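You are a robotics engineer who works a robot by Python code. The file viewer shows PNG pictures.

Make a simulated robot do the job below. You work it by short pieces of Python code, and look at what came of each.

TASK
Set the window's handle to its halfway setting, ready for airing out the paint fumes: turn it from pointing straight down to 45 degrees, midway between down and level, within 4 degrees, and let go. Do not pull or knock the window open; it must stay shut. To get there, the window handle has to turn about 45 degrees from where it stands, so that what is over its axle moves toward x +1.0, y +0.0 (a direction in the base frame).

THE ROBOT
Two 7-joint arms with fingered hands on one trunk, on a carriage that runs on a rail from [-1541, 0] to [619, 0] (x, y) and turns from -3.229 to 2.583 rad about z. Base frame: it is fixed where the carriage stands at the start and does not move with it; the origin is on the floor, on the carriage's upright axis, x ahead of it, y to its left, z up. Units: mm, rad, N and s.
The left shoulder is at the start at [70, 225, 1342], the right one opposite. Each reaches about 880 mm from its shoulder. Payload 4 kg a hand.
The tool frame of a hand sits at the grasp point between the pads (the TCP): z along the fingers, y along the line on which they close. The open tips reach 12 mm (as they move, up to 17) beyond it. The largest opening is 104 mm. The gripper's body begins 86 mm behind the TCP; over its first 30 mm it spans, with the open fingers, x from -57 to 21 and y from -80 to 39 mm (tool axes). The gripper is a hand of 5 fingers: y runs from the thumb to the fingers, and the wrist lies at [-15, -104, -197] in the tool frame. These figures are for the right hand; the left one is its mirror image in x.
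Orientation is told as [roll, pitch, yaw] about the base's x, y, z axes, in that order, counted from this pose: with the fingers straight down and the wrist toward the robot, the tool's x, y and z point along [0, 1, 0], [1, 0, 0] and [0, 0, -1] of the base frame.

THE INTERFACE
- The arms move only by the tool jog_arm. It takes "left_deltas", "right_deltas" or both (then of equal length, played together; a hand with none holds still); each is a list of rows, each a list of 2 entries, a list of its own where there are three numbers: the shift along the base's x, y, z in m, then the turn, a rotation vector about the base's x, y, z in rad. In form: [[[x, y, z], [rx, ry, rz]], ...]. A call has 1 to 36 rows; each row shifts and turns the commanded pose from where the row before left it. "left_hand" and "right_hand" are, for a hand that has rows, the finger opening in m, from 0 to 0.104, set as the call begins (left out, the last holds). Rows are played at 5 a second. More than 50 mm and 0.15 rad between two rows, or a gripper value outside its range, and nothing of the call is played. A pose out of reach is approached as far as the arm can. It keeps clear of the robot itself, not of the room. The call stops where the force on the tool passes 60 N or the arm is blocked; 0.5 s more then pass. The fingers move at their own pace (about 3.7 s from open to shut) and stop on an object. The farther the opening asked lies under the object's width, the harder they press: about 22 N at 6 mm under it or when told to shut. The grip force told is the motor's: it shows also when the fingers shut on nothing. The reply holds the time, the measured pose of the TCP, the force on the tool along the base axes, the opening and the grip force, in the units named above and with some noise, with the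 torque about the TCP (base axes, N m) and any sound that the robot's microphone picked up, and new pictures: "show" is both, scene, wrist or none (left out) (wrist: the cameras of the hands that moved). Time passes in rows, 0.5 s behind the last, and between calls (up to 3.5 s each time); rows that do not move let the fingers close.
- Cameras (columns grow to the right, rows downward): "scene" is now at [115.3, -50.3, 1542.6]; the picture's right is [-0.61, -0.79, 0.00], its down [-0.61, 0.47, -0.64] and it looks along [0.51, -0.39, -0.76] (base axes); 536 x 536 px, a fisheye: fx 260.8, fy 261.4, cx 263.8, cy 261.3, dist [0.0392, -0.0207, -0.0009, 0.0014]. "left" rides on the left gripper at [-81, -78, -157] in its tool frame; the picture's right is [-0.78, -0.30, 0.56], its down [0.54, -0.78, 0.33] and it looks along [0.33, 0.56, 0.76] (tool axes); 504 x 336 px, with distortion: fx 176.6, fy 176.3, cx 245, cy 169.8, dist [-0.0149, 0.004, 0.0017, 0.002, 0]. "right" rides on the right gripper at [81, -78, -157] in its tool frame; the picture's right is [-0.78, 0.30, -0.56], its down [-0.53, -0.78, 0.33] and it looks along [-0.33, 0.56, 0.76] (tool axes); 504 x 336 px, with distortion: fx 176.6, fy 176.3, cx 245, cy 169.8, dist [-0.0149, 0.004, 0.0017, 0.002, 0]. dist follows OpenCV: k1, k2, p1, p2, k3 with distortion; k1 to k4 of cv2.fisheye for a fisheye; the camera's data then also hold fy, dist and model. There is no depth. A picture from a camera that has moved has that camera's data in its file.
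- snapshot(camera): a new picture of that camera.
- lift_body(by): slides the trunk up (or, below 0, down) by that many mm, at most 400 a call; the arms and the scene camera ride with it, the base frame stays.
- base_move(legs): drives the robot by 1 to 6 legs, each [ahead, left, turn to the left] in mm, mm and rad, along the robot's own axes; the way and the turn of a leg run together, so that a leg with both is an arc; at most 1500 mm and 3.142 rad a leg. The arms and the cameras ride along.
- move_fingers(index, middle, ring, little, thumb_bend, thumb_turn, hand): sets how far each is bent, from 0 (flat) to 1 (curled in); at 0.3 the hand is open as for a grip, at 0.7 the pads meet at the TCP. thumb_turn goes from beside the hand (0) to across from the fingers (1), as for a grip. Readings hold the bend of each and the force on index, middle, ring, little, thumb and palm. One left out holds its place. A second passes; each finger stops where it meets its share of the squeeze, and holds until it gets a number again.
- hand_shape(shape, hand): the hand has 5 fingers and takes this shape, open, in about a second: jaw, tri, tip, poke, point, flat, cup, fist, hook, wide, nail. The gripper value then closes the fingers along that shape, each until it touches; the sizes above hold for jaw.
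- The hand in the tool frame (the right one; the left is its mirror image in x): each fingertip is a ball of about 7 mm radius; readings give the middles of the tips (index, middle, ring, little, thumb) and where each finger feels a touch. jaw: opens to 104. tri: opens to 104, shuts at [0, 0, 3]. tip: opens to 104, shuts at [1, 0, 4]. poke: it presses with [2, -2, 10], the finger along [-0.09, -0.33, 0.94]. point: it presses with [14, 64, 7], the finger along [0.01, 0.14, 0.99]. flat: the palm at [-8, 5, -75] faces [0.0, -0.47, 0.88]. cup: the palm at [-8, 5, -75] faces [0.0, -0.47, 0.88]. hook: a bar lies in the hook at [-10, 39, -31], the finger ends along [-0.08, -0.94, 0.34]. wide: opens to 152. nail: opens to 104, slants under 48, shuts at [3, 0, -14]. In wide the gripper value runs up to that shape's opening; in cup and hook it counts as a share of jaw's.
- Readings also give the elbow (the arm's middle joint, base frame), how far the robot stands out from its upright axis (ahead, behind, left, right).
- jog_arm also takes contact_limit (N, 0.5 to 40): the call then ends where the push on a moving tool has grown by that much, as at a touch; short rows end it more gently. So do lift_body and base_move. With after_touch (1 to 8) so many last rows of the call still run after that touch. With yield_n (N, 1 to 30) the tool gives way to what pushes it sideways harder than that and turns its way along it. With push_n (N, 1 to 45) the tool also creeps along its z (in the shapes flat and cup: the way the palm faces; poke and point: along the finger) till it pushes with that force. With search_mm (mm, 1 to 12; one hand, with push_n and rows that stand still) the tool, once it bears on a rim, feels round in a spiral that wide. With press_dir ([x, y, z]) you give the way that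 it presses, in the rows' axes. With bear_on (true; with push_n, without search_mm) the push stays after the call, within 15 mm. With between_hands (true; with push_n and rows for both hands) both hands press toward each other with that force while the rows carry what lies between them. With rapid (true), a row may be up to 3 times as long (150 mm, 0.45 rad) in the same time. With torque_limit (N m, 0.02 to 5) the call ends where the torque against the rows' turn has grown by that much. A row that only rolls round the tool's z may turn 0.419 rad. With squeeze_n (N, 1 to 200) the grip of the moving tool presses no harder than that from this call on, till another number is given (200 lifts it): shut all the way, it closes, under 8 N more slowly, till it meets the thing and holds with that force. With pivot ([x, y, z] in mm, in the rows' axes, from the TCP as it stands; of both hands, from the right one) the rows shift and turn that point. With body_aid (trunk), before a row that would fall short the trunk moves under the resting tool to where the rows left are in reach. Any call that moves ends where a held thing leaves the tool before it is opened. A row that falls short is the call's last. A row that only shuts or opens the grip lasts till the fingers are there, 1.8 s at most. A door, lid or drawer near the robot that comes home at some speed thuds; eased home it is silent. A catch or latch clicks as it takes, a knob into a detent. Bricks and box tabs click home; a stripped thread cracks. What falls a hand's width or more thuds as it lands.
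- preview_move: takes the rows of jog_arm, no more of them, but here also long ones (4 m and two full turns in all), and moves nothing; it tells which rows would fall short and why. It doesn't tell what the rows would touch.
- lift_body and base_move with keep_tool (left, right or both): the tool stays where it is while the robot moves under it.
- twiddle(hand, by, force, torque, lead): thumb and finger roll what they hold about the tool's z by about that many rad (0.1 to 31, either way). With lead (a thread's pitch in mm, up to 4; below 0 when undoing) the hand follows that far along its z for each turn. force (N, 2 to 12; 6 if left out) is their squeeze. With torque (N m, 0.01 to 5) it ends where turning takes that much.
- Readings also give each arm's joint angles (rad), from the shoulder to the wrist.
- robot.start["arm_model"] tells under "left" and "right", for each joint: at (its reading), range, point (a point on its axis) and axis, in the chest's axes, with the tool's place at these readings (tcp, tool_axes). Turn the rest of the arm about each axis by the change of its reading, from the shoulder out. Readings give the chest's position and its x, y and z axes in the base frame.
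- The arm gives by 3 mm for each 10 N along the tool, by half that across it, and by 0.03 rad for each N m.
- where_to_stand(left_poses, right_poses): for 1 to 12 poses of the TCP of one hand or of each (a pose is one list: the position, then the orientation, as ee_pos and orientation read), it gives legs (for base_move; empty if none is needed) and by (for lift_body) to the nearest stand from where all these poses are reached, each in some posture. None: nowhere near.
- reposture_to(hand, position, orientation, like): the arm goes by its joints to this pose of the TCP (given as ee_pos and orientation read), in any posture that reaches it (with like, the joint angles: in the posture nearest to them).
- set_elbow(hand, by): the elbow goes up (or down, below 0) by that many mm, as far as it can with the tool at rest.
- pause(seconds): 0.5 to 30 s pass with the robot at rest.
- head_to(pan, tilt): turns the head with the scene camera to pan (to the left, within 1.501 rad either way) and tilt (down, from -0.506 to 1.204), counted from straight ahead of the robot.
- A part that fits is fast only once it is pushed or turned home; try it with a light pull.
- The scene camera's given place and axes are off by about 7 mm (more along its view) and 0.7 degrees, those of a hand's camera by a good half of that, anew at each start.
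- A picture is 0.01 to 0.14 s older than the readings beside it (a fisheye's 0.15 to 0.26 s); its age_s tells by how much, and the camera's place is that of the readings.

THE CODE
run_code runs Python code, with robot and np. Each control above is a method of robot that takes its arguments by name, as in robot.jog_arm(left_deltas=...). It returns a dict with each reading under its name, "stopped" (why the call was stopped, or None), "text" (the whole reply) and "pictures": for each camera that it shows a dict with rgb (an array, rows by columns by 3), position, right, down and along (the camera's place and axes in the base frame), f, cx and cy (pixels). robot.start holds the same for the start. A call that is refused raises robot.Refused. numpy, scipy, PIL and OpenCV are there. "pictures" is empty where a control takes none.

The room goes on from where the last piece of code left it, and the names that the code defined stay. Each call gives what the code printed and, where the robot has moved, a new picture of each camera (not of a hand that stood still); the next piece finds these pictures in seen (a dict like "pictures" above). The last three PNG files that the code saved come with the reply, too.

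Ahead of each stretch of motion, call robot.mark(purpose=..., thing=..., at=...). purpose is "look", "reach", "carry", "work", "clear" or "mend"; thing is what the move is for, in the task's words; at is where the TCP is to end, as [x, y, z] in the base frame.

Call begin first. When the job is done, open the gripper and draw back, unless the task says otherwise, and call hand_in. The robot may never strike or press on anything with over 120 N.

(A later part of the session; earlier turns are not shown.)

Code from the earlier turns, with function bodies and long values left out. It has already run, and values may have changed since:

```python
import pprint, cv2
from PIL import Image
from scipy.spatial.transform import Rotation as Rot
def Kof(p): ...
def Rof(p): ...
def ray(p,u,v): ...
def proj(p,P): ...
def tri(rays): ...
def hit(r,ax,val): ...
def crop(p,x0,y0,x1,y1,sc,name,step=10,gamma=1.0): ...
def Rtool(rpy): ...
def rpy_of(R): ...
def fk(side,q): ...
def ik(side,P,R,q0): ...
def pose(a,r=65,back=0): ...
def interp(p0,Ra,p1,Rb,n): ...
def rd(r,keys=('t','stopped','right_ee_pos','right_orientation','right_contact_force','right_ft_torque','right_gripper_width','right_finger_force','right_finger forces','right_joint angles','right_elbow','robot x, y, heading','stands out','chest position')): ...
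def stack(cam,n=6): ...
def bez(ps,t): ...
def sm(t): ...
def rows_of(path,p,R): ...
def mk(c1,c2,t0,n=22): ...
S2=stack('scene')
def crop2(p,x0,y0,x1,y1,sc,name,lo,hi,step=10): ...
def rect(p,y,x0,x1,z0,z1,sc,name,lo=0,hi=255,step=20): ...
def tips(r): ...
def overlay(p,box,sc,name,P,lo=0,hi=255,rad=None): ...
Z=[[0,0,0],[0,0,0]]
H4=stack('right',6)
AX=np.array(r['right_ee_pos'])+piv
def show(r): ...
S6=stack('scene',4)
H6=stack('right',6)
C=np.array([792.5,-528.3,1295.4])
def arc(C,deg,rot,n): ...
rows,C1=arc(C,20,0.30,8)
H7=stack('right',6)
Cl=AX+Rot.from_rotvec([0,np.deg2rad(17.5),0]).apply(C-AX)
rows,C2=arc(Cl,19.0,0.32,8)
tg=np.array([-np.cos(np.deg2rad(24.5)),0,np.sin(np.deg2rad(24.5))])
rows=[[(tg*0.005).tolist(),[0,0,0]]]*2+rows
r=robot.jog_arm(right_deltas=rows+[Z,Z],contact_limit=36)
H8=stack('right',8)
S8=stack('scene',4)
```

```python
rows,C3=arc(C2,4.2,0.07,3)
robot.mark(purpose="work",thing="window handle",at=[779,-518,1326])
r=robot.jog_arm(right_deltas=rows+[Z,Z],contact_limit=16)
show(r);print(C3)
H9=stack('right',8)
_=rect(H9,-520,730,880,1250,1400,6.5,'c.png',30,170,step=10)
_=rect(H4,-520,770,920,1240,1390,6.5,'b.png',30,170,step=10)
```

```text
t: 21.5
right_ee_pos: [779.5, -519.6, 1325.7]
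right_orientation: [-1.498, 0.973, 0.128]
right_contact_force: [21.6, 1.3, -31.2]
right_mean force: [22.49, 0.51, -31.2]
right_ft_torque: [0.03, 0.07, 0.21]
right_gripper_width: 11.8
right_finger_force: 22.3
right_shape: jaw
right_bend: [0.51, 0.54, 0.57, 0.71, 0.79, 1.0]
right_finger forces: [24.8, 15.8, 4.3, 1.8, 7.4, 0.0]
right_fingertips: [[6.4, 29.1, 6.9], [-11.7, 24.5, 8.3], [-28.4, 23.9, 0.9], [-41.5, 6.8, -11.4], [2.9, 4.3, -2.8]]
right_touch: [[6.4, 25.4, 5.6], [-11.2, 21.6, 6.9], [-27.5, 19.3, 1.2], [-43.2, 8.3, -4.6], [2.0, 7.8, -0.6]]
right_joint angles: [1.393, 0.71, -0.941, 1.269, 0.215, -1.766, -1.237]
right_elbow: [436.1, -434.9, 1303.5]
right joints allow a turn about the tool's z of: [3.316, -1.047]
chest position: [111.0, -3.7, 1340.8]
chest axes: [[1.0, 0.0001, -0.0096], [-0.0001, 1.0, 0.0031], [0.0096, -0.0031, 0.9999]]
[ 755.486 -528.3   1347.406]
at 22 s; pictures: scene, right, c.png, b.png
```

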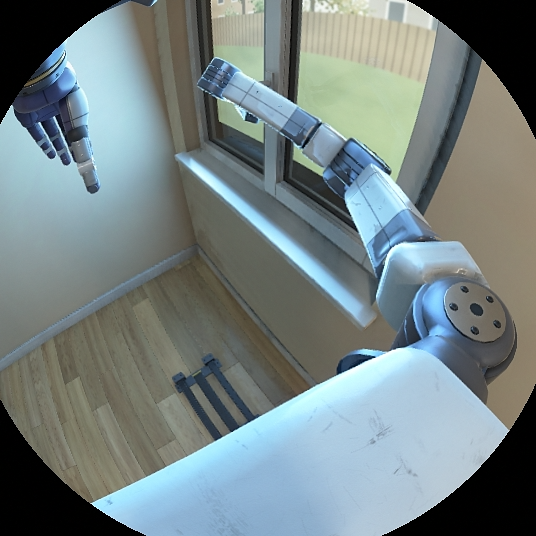

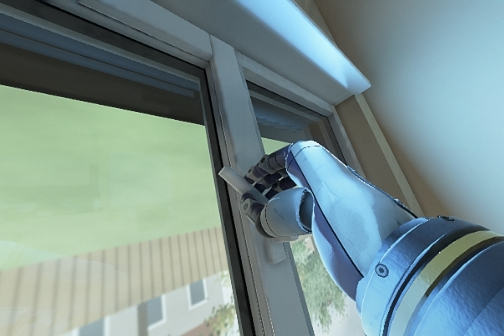

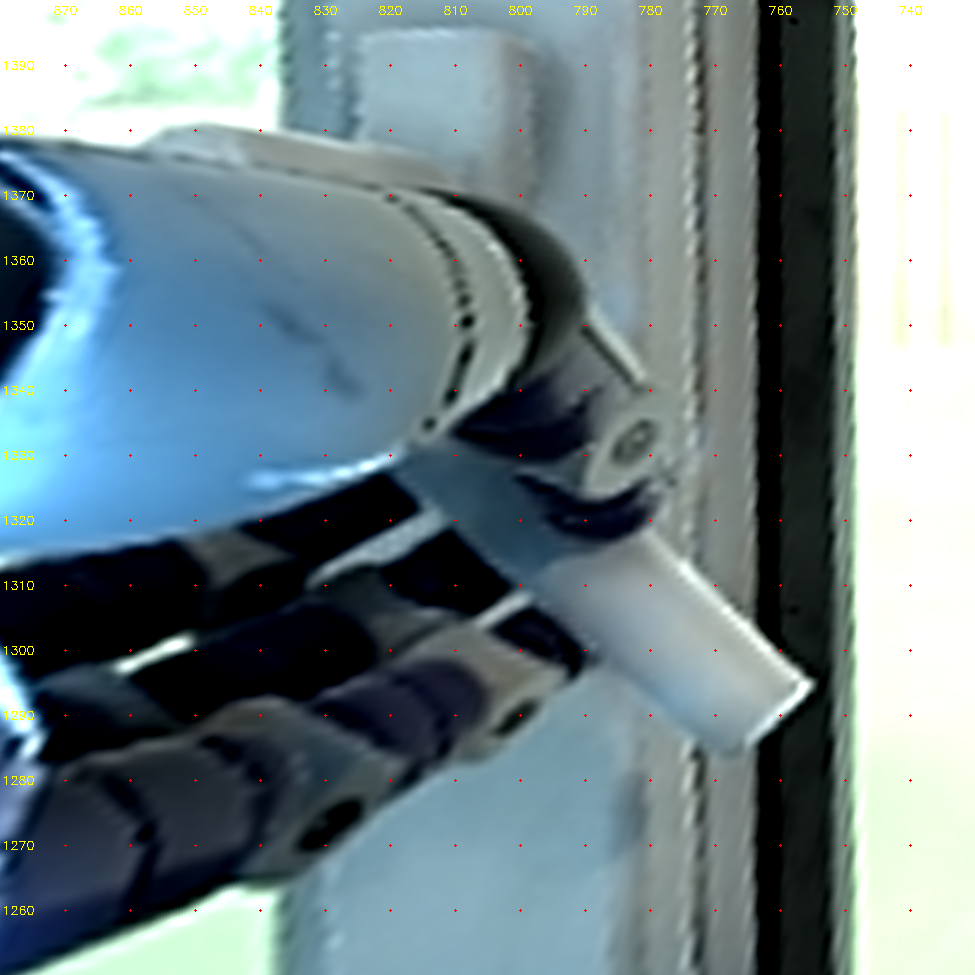

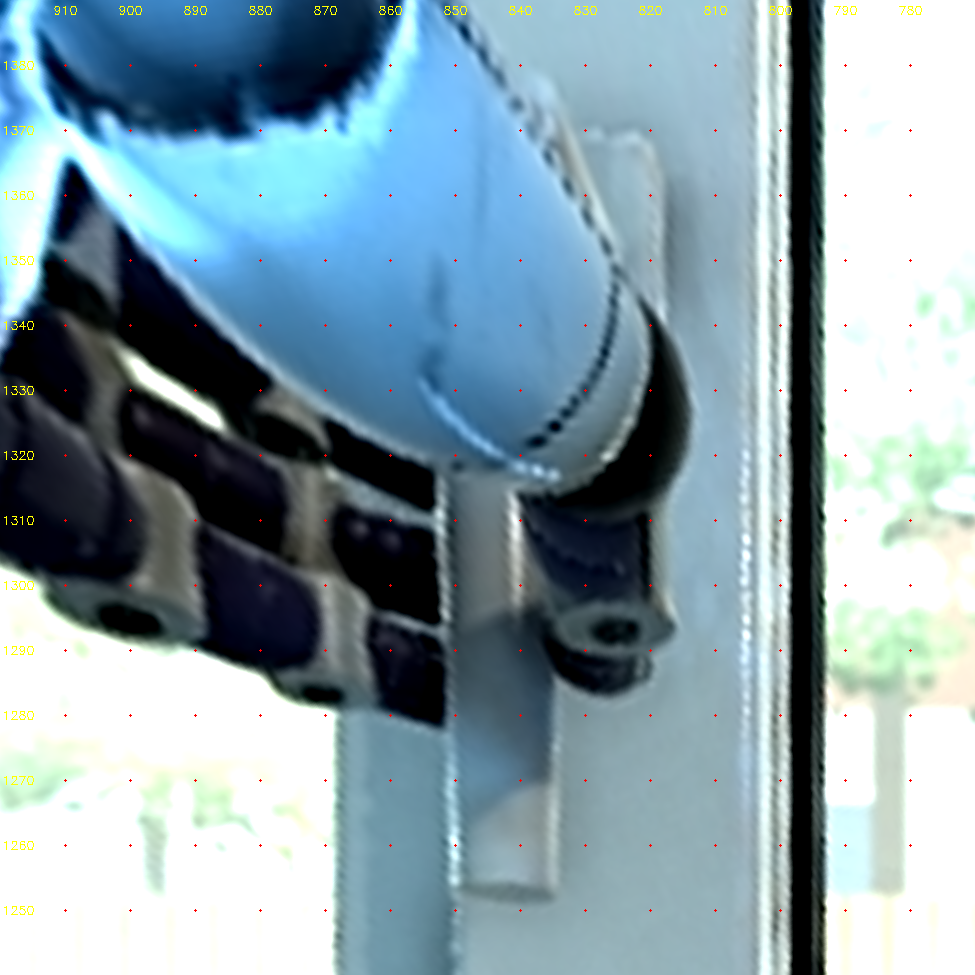

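```python
robot.mark(purpose="clear",thing="window handle",at=[780,-519,1324])
dv=np.array([0.022,0.007,-0.023])
rows=[[(dv*k).tolist(),[0,0,0]] for k in(0.25,0.3,0.25,0.2)]
r=robot.jog_arm(right_deltas=rows+[Z]*6,right_hand=0.080)
show(r)
H10=stack('right',8)
_=rect(H10,-520,730,880,1250,1400,6.5,'c.png',30,170,step=10)
```

```text
t: 23.6
right_ee_pos: [783.4, -512.5, 1324.5]
right_orientation: [-1.525, 0.948, 0.09]
right_contact_force: [-0.2, 0.0, 0.3]
right_mean force: [-0.06, -0.02, 0.1]
right_ft_torque: [0.02, -0.01, 0.03]
right_gripper_width: 78.6
right_finger_force: 0.1
right_shape: jaw
right_bend: [0.39, 0.39, 0.39, 0.4, 0.41, 0.98]
right_finger forces: [0.0, 0.1, 0.0, 0.0, 0.1, 0.1]
right_fingertips: [[5.7, 47.0, 3.7], [-10.6, 47.6, 3.9], [-27.1, 48.0, -0.1], [-43.7, 47.6, -14.0], [-0.3, -46.2, 3.6]]
right_joint angles: [1.393, 0.661, -0.951, 1.189, 0.175, -1.724, -1.21]
right_elbow: [447.8, -420.9, 1305.0]
right joints allow a turn about the tool's z of: [2.967, -0.873]
chest position: [99.5, 0.9, 1340.6]
chest axes: [[1.0, 0.0, 0.0001], [0.0, 1.0, 0.0], [-0.0001, 0.0, 1.0]]
at 24 s; pictures: scene, right, left, c.png
```

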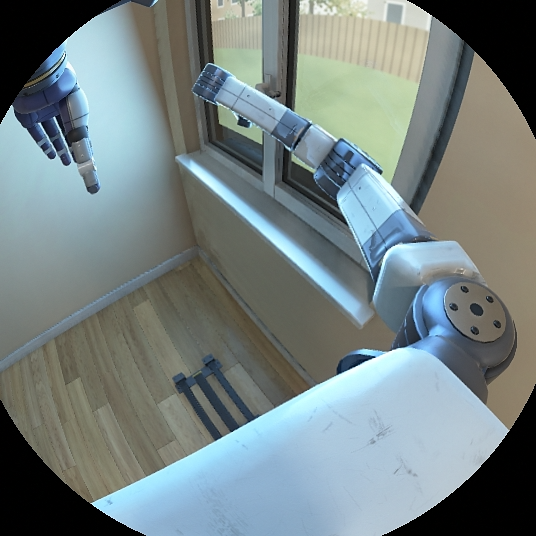

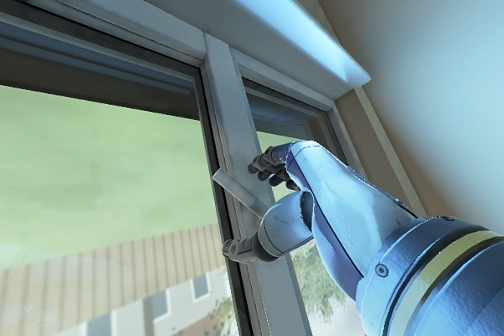

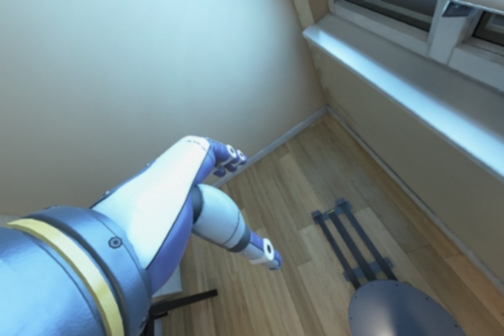

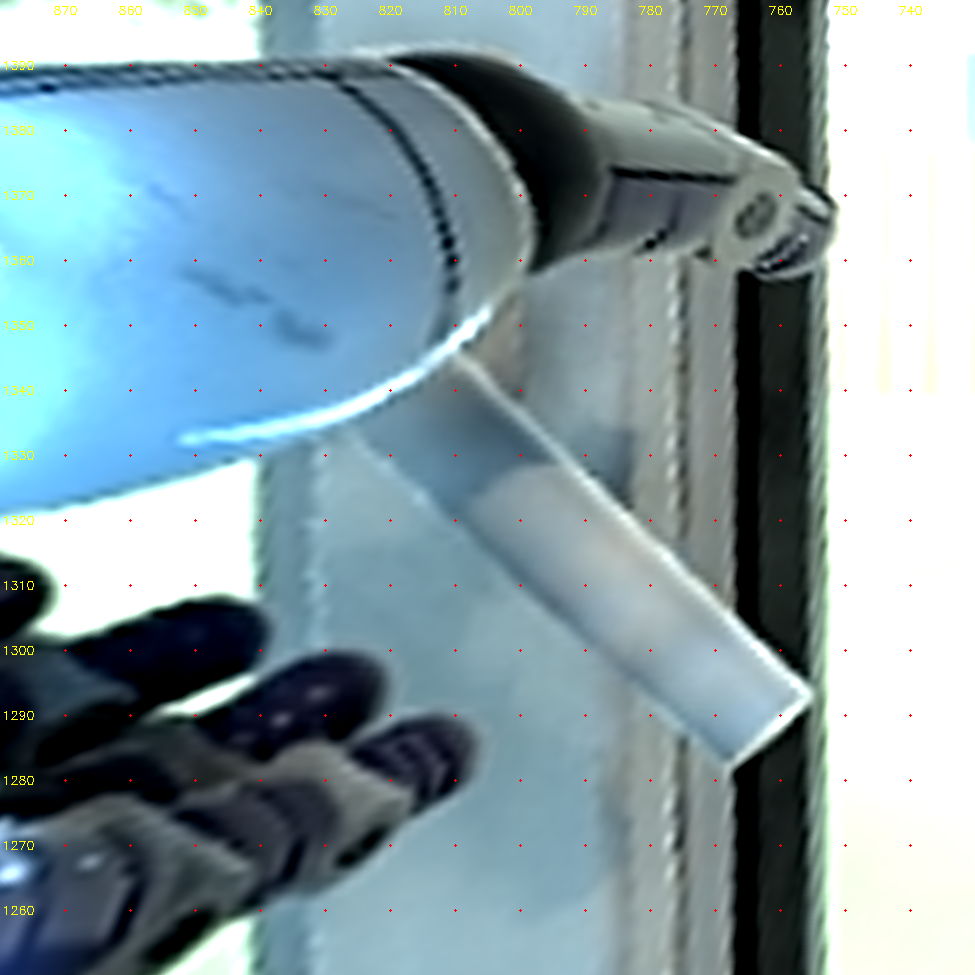

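```python
pc=np.array(r['right_ee_pos']);Rc=Rtool(r['right_orientation'])
pe=np.array([795.,-370,1275]);Re=Rtool([-np.pi/2,0.6,0])
rv=Rot.from_matrix(Re@Rc.T).as_rotvec()
path=[(bez([pc,pc+[0,70,0],pc+[0,120,-5],pe],0.6*sm(t)+0.4*t),Rot.from_rotvec(rv*sm((t-0.3)/0.7)).as_matrix()@Rc) for t in np.linspace(0,1,10)[1:]]
rows=rows_of(path,pc,Rc)
pv=robot.preview_move(right_deltas=rows)['text'];print(pv)
assert pv.startswith('every row')
robot.mark(purpose="clear",thing="window handle",at=pe.tolist())
r=robot.jog_arm(right_deltas=rows);show(r)
H11=stack('right',8);S11=stack('scene',8)
_=rect(H11,-520,730,880,1250,1400,6.5,'a.png',30,170,step=10)
_=rect(S11,-518,720,890,1240,1410,5.5,'b.png',50,220,step=10)
both=np.hstack([S2['rgb'][0:260,190:480],S11['rgb'][0:260,190:480]])
Image.fromarray(cv2.resize(both,None,fx=2.4,fy=2.4,interpolation=cv2.INTER_CUBIC)).save('c.png')
```

```text
every row is in reach
right fingertips at the last pose, as now bent (base frame): [[831.0, -374.0, 1244.0], [841.0, -374.0, 1257.0], [850.0, -370.0, 1271.0], [860.0, -356.0, 1284.0], [757.0, -372.0, 1302.0]]
t: 25.9
right_ee_pos: [796.2, -369.3, 1274.8]
right_orientation: [-1.575, 0.601, -0.003]
right_contact_force: [0.4, -0.5, 0.0]
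right_ft_torque: [0.02, 0.03, 0.05]
right_gripper_width: 78.7
right_finger_force: 0.1
right_shape: jaw
right_bend: [0.39, 0.39, 0.39, 0.4, 0.41, 0.98]
right_finger forces: [0.1, 0.0, 0.0, 0.0, 0.0, 0.0]
right_fingertips: [[5.7, 47.0, 3.7], [-10.6, 47.6, 3.9], [-27.1, 48.0, -0.1], [-43.7, 47.6, -14.0], [0.2, -48.2, 3.6]]
right_joint angles: [1.279, 0.457, -1.045, 1.29, -0.079, -1.808, -0.73]
right_elbow: [473.3, -357.4, 1259.7]
right joints allow a turn about the tool's z of: [2.269, -1.047]
chest position: [99.6, 0.2, 1341.8]
chest axes: [[1.0, 0.0, -0.0002], [0.0, 1.0, -0.0001], [0.0002, 0.0001, 1.0]]
at 26 s; pictures: scene, right, a.png, b.png, c.png
```

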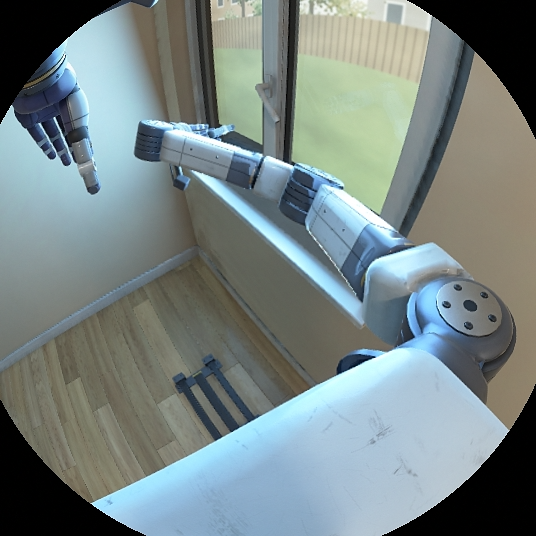

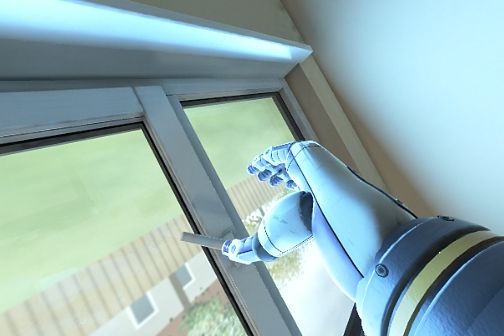

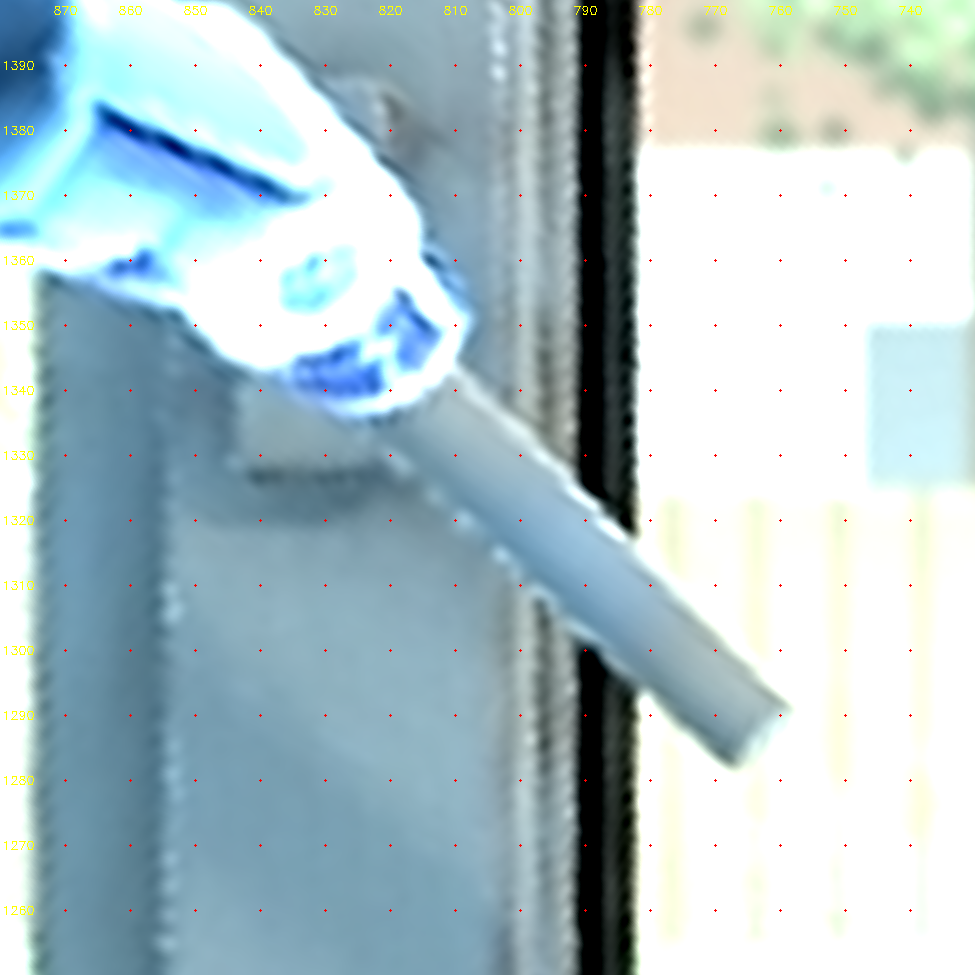

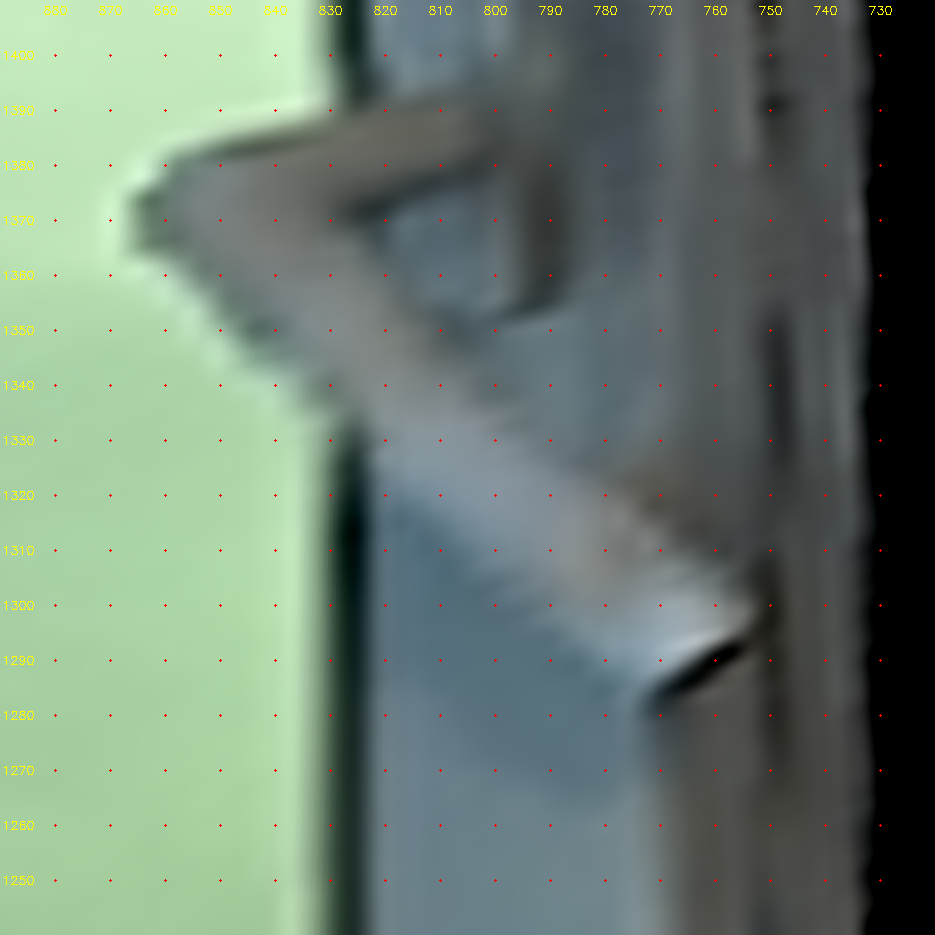

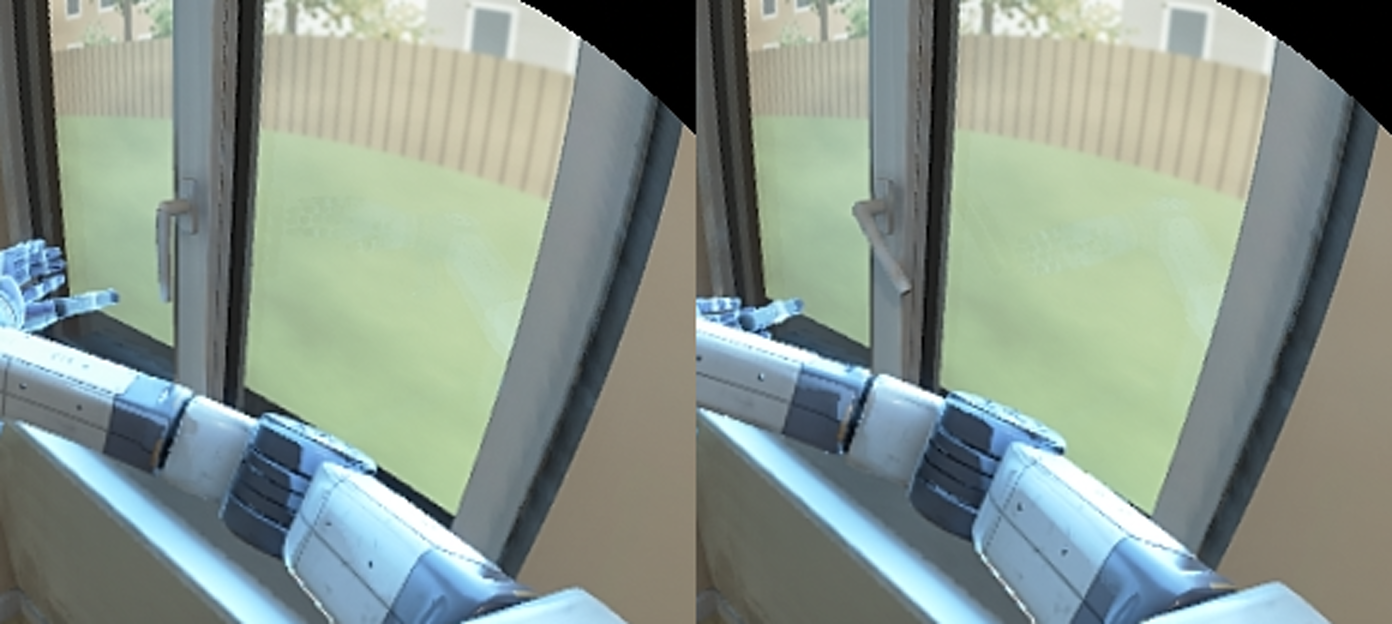

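Request:
hand_in()

```text
Handed in.
```

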